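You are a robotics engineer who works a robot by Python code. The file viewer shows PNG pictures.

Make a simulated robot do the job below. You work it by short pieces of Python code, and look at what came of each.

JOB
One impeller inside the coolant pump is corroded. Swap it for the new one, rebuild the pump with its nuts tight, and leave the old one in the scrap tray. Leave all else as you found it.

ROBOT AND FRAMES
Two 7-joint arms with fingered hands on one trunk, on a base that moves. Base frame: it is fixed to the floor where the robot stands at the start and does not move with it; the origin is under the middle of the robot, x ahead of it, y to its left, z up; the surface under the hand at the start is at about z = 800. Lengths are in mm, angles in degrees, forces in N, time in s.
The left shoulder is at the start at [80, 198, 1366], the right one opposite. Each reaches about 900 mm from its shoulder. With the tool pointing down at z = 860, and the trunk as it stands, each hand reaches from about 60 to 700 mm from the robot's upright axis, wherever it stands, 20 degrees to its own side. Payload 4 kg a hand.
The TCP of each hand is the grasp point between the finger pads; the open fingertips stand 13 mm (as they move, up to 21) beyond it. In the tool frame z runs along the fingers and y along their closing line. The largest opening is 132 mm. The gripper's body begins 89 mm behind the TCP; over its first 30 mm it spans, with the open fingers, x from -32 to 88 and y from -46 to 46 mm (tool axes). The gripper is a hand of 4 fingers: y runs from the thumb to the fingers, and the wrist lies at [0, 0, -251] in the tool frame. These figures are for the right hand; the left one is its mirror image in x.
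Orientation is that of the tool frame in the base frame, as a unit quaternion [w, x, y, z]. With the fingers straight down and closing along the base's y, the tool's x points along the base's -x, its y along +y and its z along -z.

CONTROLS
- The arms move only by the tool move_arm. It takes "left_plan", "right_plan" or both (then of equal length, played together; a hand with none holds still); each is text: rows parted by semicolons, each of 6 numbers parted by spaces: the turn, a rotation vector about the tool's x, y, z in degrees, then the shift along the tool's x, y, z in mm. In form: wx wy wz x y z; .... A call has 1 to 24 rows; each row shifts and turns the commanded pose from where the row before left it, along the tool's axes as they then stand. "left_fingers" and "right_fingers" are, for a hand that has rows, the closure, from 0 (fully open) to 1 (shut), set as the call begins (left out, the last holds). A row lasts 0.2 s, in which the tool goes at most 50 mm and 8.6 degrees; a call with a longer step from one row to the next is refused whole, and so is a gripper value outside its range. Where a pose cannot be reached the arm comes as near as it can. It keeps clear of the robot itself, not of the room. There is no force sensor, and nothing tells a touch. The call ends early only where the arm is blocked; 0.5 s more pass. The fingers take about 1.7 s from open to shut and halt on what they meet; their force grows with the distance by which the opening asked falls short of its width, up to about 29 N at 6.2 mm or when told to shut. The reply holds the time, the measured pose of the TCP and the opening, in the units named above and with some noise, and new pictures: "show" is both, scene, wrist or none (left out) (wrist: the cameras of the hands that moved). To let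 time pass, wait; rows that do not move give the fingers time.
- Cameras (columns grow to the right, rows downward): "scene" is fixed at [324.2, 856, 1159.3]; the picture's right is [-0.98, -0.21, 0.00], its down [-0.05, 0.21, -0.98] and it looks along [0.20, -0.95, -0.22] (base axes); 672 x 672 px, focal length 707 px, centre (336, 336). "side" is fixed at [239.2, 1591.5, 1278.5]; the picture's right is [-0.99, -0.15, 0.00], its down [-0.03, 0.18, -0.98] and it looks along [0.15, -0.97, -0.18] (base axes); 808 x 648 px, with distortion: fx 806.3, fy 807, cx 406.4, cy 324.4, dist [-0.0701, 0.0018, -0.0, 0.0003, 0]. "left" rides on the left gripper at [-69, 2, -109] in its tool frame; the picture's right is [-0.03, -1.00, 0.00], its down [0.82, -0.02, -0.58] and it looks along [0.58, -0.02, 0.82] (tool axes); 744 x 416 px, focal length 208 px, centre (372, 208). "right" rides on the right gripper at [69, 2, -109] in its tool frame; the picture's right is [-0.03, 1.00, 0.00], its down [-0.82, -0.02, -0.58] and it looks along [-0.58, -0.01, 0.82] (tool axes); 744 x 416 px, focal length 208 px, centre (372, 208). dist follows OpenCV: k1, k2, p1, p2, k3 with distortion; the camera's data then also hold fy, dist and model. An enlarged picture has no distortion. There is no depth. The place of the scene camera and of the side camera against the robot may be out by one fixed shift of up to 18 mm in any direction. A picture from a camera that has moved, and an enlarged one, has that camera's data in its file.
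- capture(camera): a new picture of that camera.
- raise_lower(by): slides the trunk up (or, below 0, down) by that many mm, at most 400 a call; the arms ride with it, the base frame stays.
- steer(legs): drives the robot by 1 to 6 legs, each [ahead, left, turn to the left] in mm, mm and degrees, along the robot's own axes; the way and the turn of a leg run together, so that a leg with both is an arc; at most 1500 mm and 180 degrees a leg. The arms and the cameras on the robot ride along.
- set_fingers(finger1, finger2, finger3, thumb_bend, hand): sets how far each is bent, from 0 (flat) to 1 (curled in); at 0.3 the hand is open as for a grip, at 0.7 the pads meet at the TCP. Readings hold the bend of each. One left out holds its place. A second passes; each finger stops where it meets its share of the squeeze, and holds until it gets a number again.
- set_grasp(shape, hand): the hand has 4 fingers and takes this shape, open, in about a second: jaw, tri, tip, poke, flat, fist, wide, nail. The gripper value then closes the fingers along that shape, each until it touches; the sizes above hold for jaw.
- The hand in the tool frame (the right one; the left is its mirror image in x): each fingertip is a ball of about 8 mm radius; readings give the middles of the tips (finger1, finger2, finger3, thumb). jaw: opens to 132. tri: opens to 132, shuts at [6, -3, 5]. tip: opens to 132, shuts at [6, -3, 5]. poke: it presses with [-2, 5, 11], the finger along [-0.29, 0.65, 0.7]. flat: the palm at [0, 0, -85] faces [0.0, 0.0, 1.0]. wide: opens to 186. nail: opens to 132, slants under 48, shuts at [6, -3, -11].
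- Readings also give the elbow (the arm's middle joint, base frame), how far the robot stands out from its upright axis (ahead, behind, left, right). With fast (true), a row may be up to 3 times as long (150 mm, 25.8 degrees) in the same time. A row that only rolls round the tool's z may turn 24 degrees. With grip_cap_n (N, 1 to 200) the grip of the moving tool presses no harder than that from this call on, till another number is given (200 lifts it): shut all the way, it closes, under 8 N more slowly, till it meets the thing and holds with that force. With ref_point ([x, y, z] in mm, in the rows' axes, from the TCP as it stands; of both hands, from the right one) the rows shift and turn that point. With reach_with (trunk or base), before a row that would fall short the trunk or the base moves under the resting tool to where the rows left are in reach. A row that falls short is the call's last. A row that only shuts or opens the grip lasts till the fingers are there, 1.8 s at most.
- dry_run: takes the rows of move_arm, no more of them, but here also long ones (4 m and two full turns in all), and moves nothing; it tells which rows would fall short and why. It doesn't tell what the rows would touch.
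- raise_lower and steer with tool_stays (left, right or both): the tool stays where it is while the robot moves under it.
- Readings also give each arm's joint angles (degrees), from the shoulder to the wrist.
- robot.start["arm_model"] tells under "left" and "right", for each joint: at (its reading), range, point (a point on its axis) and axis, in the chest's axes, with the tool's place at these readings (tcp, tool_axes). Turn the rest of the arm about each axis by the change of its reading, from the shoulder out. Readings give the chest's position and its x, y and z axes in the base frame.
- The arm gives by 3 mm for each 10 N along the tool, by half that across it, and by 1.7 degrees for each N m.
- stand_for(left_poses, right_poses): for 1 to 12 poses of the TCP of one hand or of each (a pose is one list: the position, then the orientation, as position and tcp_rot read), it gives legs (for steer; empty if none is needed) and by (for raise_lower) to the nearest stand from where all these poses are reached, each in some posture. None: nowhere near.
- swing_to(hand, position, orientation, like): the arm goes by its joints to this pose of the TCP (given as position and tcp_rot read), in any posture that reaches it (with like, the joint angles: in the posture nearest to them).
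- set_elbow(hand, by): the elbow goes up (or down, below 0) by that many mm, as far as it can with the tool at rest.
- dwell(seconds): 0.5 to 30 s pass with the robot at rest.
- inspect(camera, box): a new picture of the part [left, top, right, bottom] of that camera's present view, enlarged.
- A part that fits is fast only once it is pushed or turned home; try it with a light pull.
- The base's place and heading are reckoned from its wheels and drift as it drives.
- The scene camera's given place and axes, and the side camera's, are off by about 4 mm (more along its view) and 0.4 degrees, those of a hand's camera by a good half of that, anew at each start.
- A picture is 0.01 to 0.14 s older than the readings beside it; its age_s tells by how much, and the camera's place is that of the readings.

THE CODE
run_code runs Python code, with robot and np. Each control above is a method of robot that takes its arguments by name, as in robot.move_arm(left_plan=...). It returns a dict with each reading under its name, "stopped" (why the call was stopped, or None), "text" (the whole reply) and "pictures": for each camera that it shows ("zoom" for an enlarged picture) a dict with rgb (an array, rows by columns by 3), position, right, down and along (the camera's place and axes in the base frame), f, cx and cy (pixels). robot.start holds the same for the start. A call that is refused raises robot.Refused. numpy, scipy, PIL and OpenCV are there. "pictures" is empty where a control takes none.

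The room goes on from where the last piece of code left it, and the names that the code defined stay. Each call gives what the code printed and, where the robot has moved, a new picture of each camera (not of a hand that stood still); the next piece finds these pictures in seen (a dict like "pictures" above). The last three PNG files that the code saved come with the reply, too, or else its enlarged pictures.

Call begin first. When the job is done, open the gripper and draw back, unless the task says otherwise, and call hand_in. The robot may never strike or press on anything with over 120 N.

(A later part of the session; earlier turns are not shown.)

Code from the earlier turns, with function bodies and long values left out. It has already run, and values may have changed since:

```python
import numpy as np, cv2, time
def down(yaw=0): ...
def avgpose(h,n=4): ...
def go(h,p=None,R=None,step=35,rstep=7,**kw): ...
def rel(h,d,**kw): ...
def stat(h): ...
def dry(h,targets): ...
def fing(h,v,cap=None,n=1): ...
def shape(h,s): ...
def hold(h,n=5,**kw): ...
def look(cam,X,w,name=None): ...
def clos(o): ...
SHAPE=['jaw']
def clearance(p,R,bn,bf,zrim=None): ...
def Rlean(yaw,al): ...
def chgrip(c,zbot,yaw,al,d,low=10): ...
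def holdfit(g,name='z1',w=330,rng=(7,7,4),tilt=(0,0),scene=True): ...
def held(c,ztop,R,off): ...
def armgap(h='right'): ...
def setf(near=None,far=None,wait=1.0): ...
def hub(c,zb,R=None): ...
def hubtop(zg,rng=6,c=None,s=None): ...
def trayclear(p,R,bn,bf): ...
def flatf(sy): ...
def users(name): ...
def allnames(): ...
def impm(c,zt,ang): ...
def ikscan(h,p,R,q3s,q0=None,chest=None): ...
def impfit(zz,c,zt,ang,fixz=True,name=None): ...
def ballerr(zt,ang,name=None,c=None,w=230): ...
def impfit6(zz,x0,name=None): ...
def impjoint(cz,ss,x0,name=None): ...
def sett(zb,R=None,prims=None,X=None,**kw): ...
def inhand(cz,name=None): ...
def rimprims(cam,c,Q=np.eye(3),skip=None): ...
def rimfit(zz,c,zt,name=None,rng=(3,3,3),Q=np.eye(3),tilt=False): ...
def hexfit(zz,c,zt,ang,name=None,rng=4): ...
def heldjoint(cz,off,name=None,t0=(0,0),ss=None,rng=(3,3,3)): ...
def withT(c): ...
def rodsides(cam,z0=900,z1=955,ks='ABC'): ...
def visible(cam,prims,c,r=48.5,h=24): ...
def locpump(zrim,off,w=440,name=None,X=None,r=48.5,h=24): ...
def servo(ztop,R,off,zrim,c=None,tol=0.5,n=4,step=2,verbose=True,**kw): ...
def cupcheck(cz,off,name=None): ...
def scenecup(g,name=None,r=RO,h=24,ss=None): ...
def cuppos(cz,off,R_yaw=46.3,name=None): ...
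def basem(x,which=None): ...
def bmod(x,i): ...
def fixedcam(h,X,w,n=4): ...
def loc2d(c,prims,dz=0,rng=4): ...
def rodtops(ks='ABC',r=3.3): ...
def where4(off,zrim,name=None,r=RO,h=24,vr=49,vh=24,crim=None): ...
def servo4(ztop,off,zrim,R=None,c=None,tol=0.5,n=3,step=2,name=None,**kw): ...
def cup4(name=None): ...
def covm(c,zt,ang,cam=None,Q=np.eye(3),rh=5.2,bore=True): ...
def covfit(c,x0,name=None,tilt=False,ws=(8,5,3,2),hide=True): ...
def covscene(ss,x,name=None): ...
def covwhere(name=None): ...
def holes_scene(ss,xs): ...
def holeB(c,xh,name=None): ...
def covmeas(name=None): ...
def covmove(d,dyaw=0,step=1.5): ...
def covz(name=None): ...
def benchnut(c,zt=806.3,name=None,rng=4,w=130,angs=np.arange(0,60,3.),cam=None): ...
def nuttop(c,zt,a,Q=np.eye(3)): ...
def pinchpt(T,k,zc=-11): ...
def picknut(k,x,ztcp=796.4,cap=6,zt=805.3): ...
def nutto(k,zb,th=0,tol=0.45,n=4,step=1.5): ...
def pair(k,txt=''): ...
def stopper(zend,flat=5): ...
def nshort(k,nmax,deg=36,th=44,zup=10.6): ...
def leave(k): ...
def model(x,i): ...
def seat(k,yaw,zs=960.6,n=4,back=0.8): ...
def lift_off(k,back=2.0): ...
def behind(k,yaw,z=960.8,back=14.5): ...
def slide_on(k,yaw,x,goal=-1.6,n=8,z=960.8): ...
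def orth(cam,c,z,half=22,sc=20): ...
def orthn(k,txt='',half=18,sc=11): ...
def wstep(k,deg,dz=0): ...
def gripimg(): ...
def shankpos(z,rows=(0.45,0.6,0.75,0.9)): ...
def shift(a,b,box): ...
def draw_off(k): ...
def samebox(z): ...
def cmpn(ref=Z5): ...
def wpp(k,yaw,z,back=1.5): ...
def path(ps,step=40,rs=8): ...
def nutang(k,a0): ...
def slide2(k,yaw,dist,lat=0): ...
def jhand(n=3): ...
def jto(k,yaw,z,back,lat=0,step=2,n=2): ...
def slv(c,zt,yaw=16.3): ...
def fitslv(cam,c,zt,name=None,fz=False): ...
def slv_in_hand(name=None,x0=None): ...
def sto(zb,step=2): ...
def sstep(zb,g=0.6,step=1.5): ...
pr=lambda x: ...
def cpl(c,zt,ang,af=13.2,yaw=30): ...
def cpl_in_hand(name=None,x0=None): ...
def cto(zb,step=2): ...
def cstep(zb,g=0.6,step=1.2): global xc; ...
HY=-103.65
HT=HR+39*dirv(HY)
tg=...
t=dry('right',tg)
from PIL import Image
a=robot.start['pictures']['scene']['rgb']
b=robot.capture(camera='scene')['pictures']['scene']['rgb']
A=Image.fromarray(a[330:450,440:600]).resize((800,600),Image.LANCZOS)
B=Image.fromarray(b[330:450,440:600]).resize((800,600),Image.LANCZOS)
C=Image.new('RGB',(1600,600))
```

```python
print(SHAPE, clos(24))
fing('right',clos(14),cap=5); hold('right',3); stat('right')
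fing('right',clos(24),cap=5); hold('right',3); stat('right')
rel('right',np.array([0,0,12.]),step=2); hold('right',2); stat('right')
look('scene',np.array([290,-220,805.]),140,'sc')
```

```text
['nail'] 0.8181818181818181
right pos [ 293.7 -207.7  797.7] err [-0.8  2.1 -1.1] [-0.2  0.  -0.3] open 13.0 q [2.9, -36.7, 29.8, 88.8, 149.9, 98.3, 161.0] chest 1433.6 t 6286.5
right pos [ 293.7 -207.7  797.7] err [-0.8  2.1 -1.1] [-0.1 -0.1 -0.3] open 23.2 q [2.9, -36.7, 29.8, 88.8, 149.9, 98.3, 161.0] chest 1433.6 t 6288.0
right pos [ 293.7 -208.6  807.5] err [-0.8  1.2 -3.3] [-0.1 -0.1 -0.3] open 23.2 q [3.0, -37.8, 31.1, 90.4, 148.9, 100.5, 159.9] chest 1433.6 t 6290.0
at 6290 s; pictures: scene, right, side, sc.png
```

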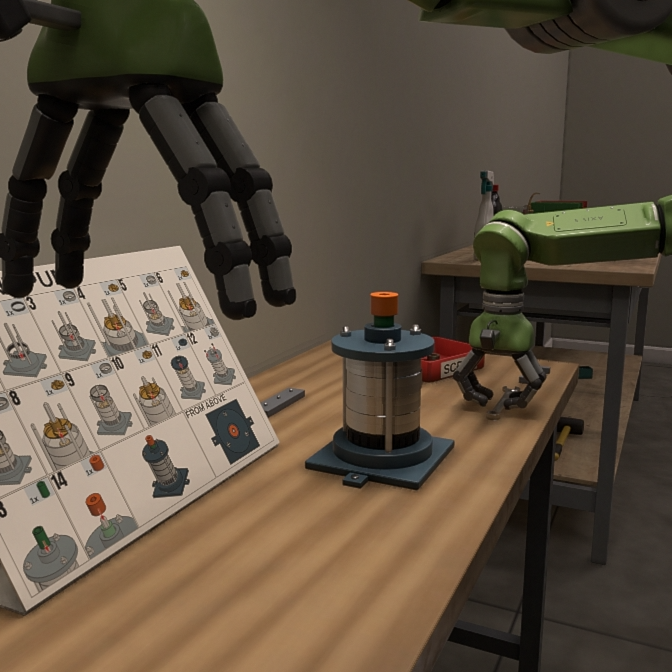

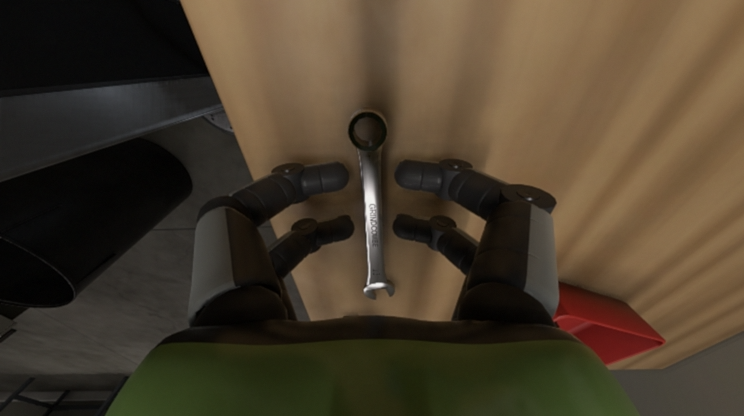

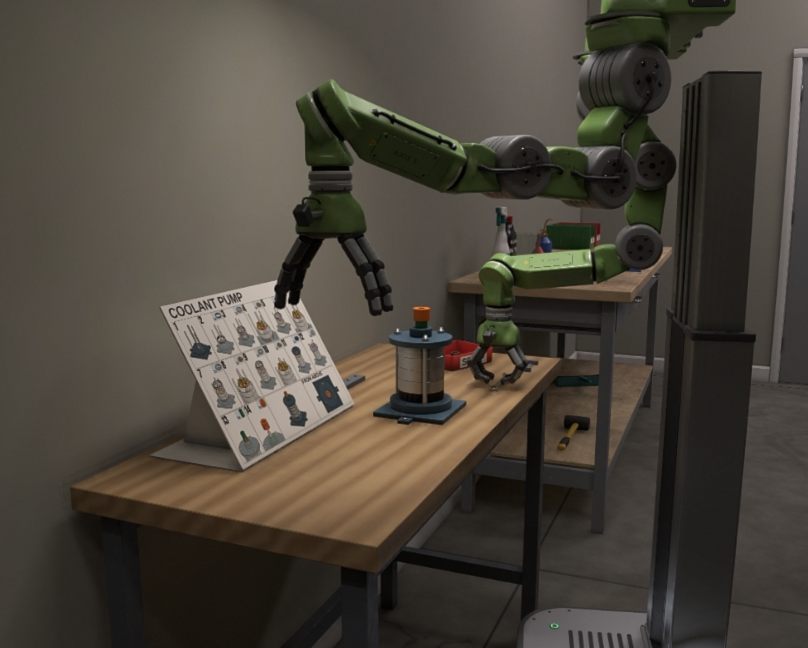

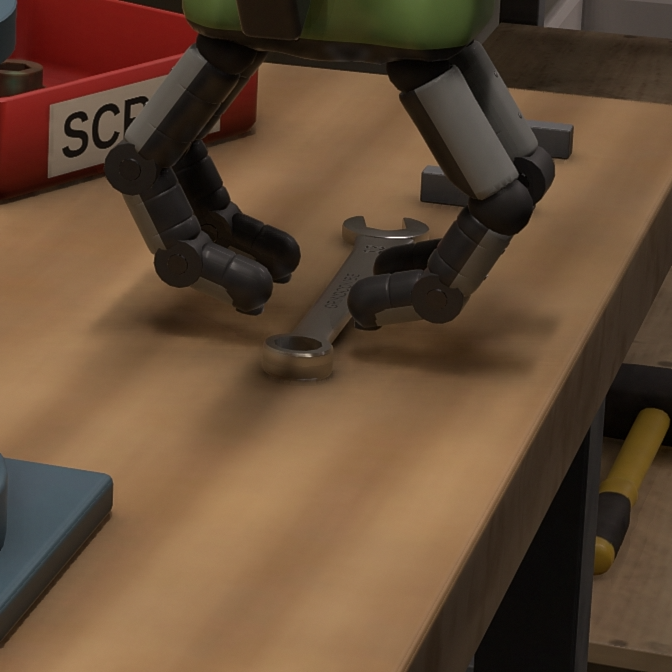

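```python
tg=[(np.array([296,-210,845.]),down(HY)),(np.array([400,-260,880.]),down(-70)),(np.array([470,-330,940.]),down(-45)),(np.array([480,-400,1000.]),down(-30))]
t=dry('right',tg); print(t[:500])
if t.startswith('every row'):
    for p_,R_ in tg:
        go('right',p_,R_,step=12,rstep=4); stat('right')
```

```text
every row is in reach
right fingertips at the last pose, as now bent (base frame): [[473.0, -374.0, 1009.0], [504.0, -392.0, 1009.0], [484.0, -426.0, 1009.0], [453.0, -408.0, 1009.0]]
right pos [ 294.6 -210.1  842.9] err [-1.4 -0.1 -2.1] [-0.  -0.2 -0.3] open 23.2 q [3.3, -41.1, 35.3, 95.0, 145.4, 108.1, 156.2] chest 1433.6 t 6291.1
right pos [ 398.9 -257.5  877.5] err [-1.1  2.5 -2.5] [ 0.2  0.1 -0.2] open 23.2 q [11.1, -24.9, 43.3, 77.9, 140.1, 118.6, 108.9] chest 1431.5 t 6293.7
right pos [ 469.3 -331.   938.1] err [-0.7 -1.  -1.9] [ 0.4  0.3 -0.4] open 23.2 q [19.1, -10.8, 50.7, 61.8, 134.7, 127.9, 70.8] chest 1431.5 t 6296.0
right pos [ 478.  -400.3  998.5] err [-2.  -0.3 -1.5] [ 0.2  0.1 -0.3] open 23.2 q [27.3, -6.1, 61.9, 50.1, 130.5, 134.2, 43.3] chest 1431.5 t 6298.2
at 6298 s; pictures: scene, right, side
```

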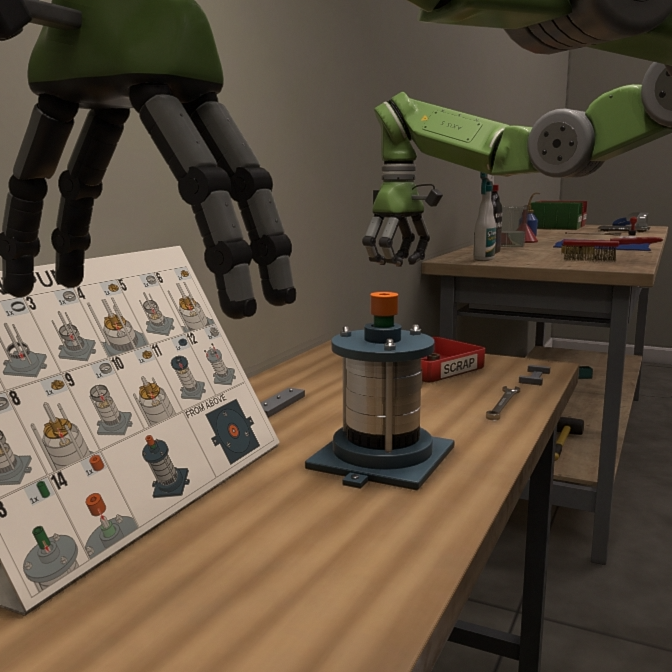

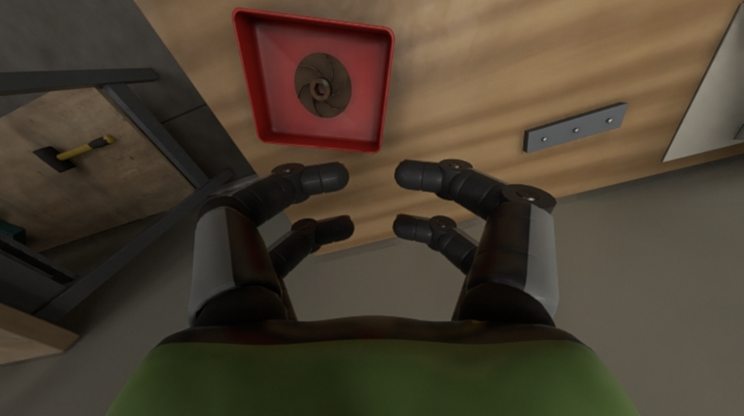

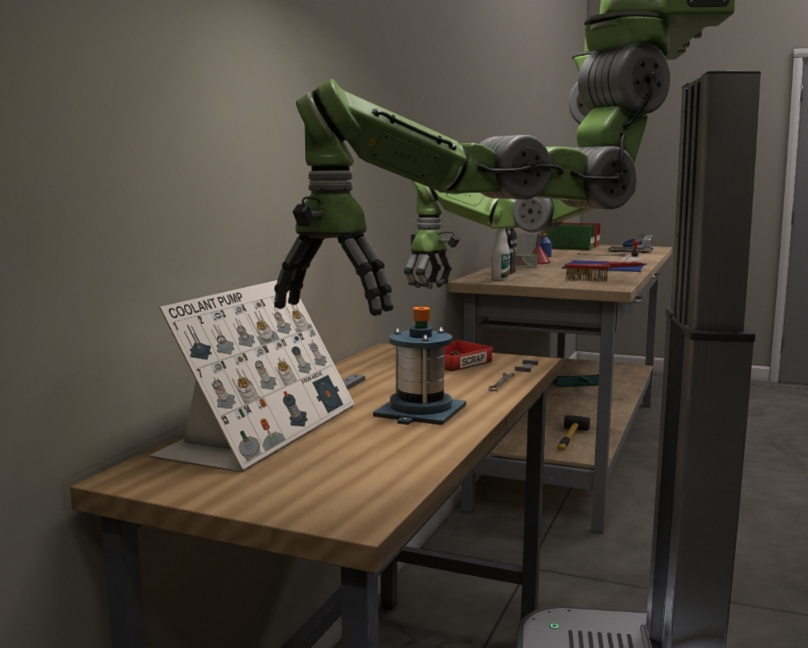

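```python
shape('right','jaw')
fing('right',0.0,cap=200)
stat('right'); stat('left')
from PIL import Image
for cam,box,sc,nm in [('scene',(230,270,620,510),2.05,'c1'),('side',(60,260,660,580),1.35,'c2')]:
    a=robot.start['pictures'][cam]['rgb']; b=robot.capture(camera=cam)['pictures'][cam]['rgb']
    l,t_,r_,bt=box; w=int((r_-l)*sc); h=int((bt-t_)*sc)
    C=Image.new('RGB',(2*w,h))
    C.paste(Image.fromarray(a[t_:bt,l:r_]).resize((w,h),Image.LANCZOS),(0,0)); C.paste(Image.fromarray(b[t_:bt,l:r_]).resize((w,h),Image.LANCZOS),(w,0)); C.save(nm+'.png')
look('scene',np.array([441.5,14.8,915.]),200,'sc')
```

```text
right pos [ 478.1 -400.2  998.4] err [-1.9 -0.2 -1.6] [ 0.1  0.1 -0.3] open 130.7 q [27.2, -6.1, 61.9, 50.1, 130.4, 134.2, 43.4] chest 1431.5 t 6299.4
left pos [ 500.2  521.1 1105.3] err [0.2 1.1 5.3] [-0.1  0.3 -0.1] open 131.7 q [37.6, 19.9, 63.1, 26.3, 125.2, 141.1, -107.5] chest 1431.5 t 6299.4
at 6299 s; pictures: scene, right, side, c1.png, c2.png, sc.png
```

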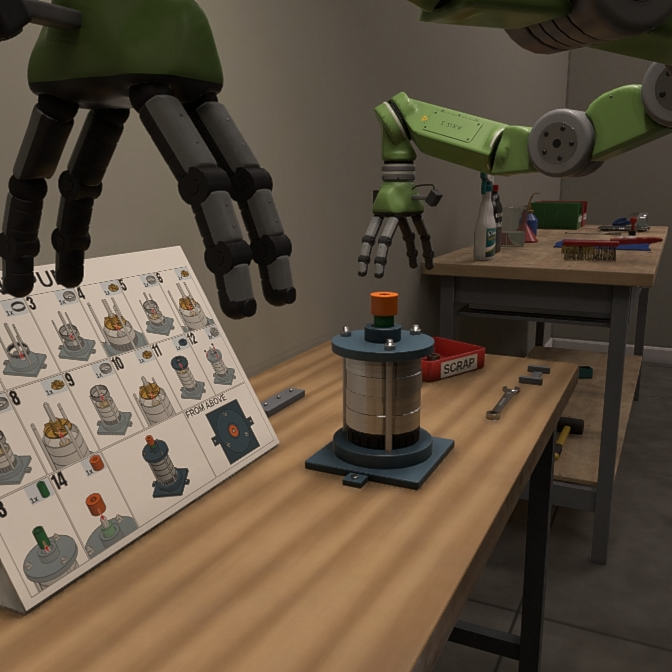

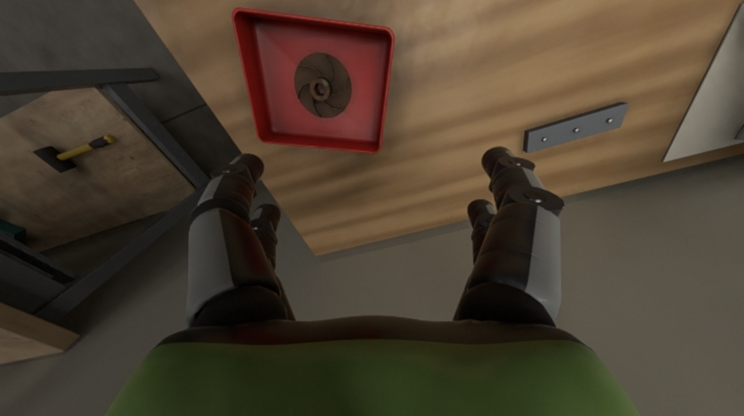

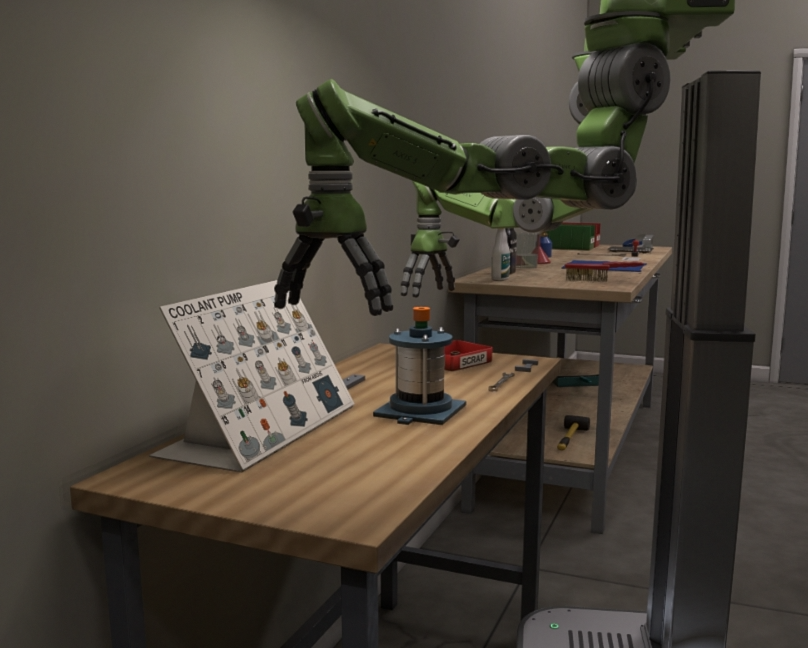

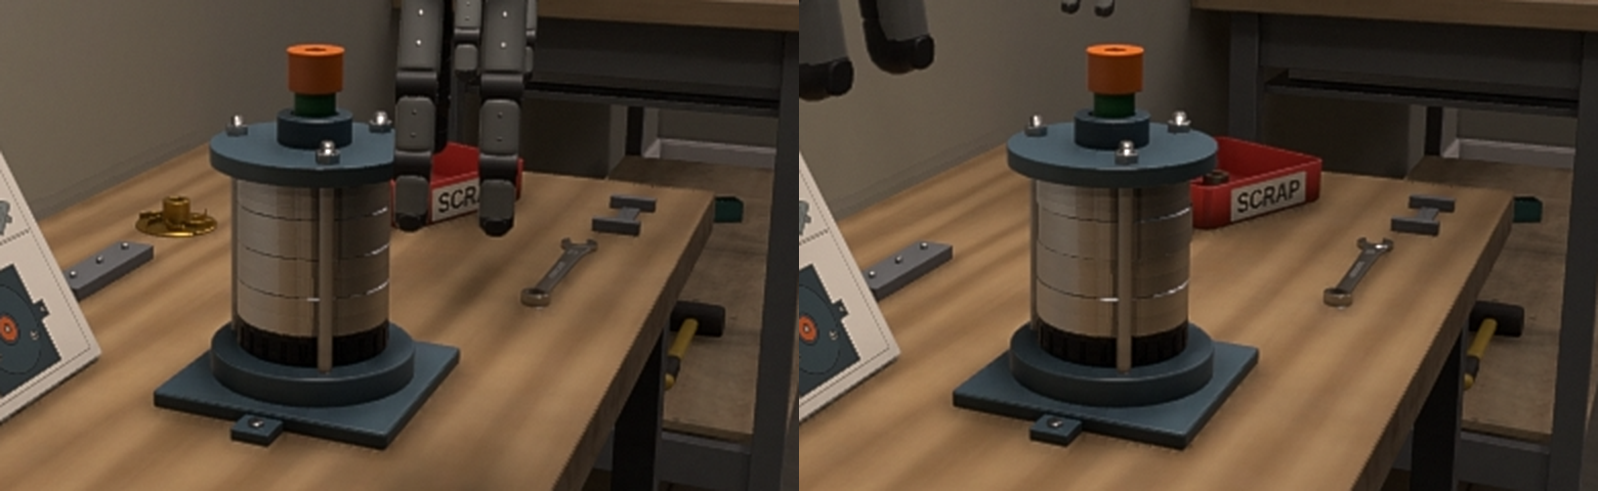

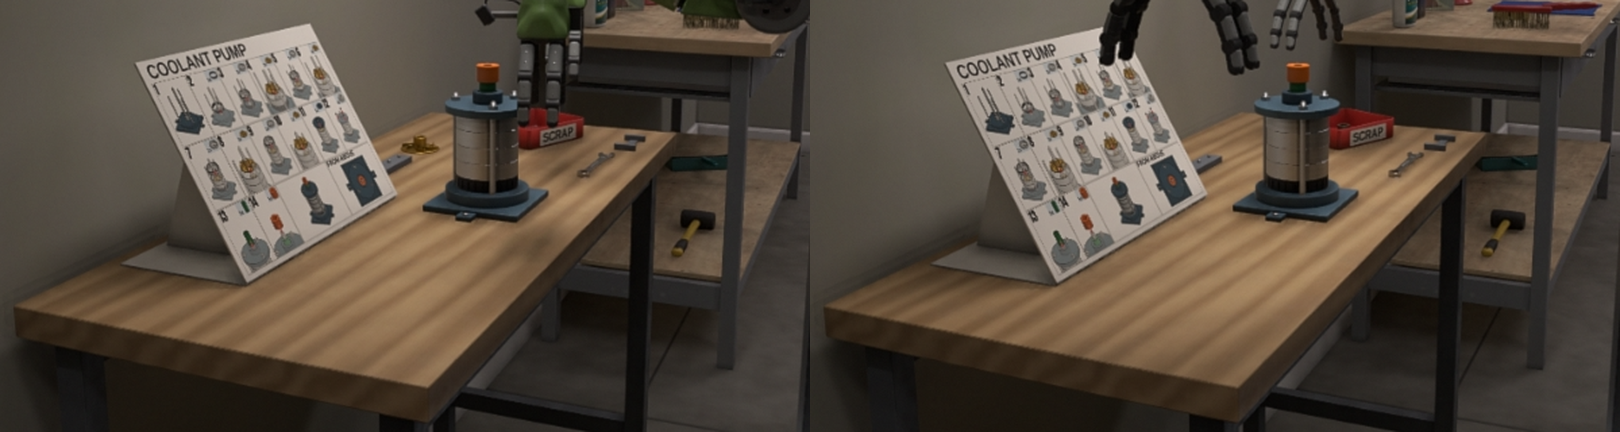

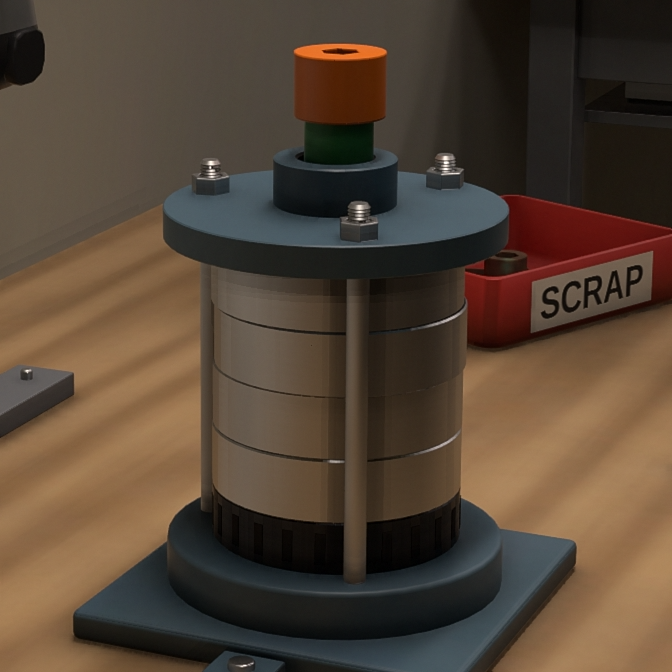

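Request:
hand_in()

```text
Handed in.
```

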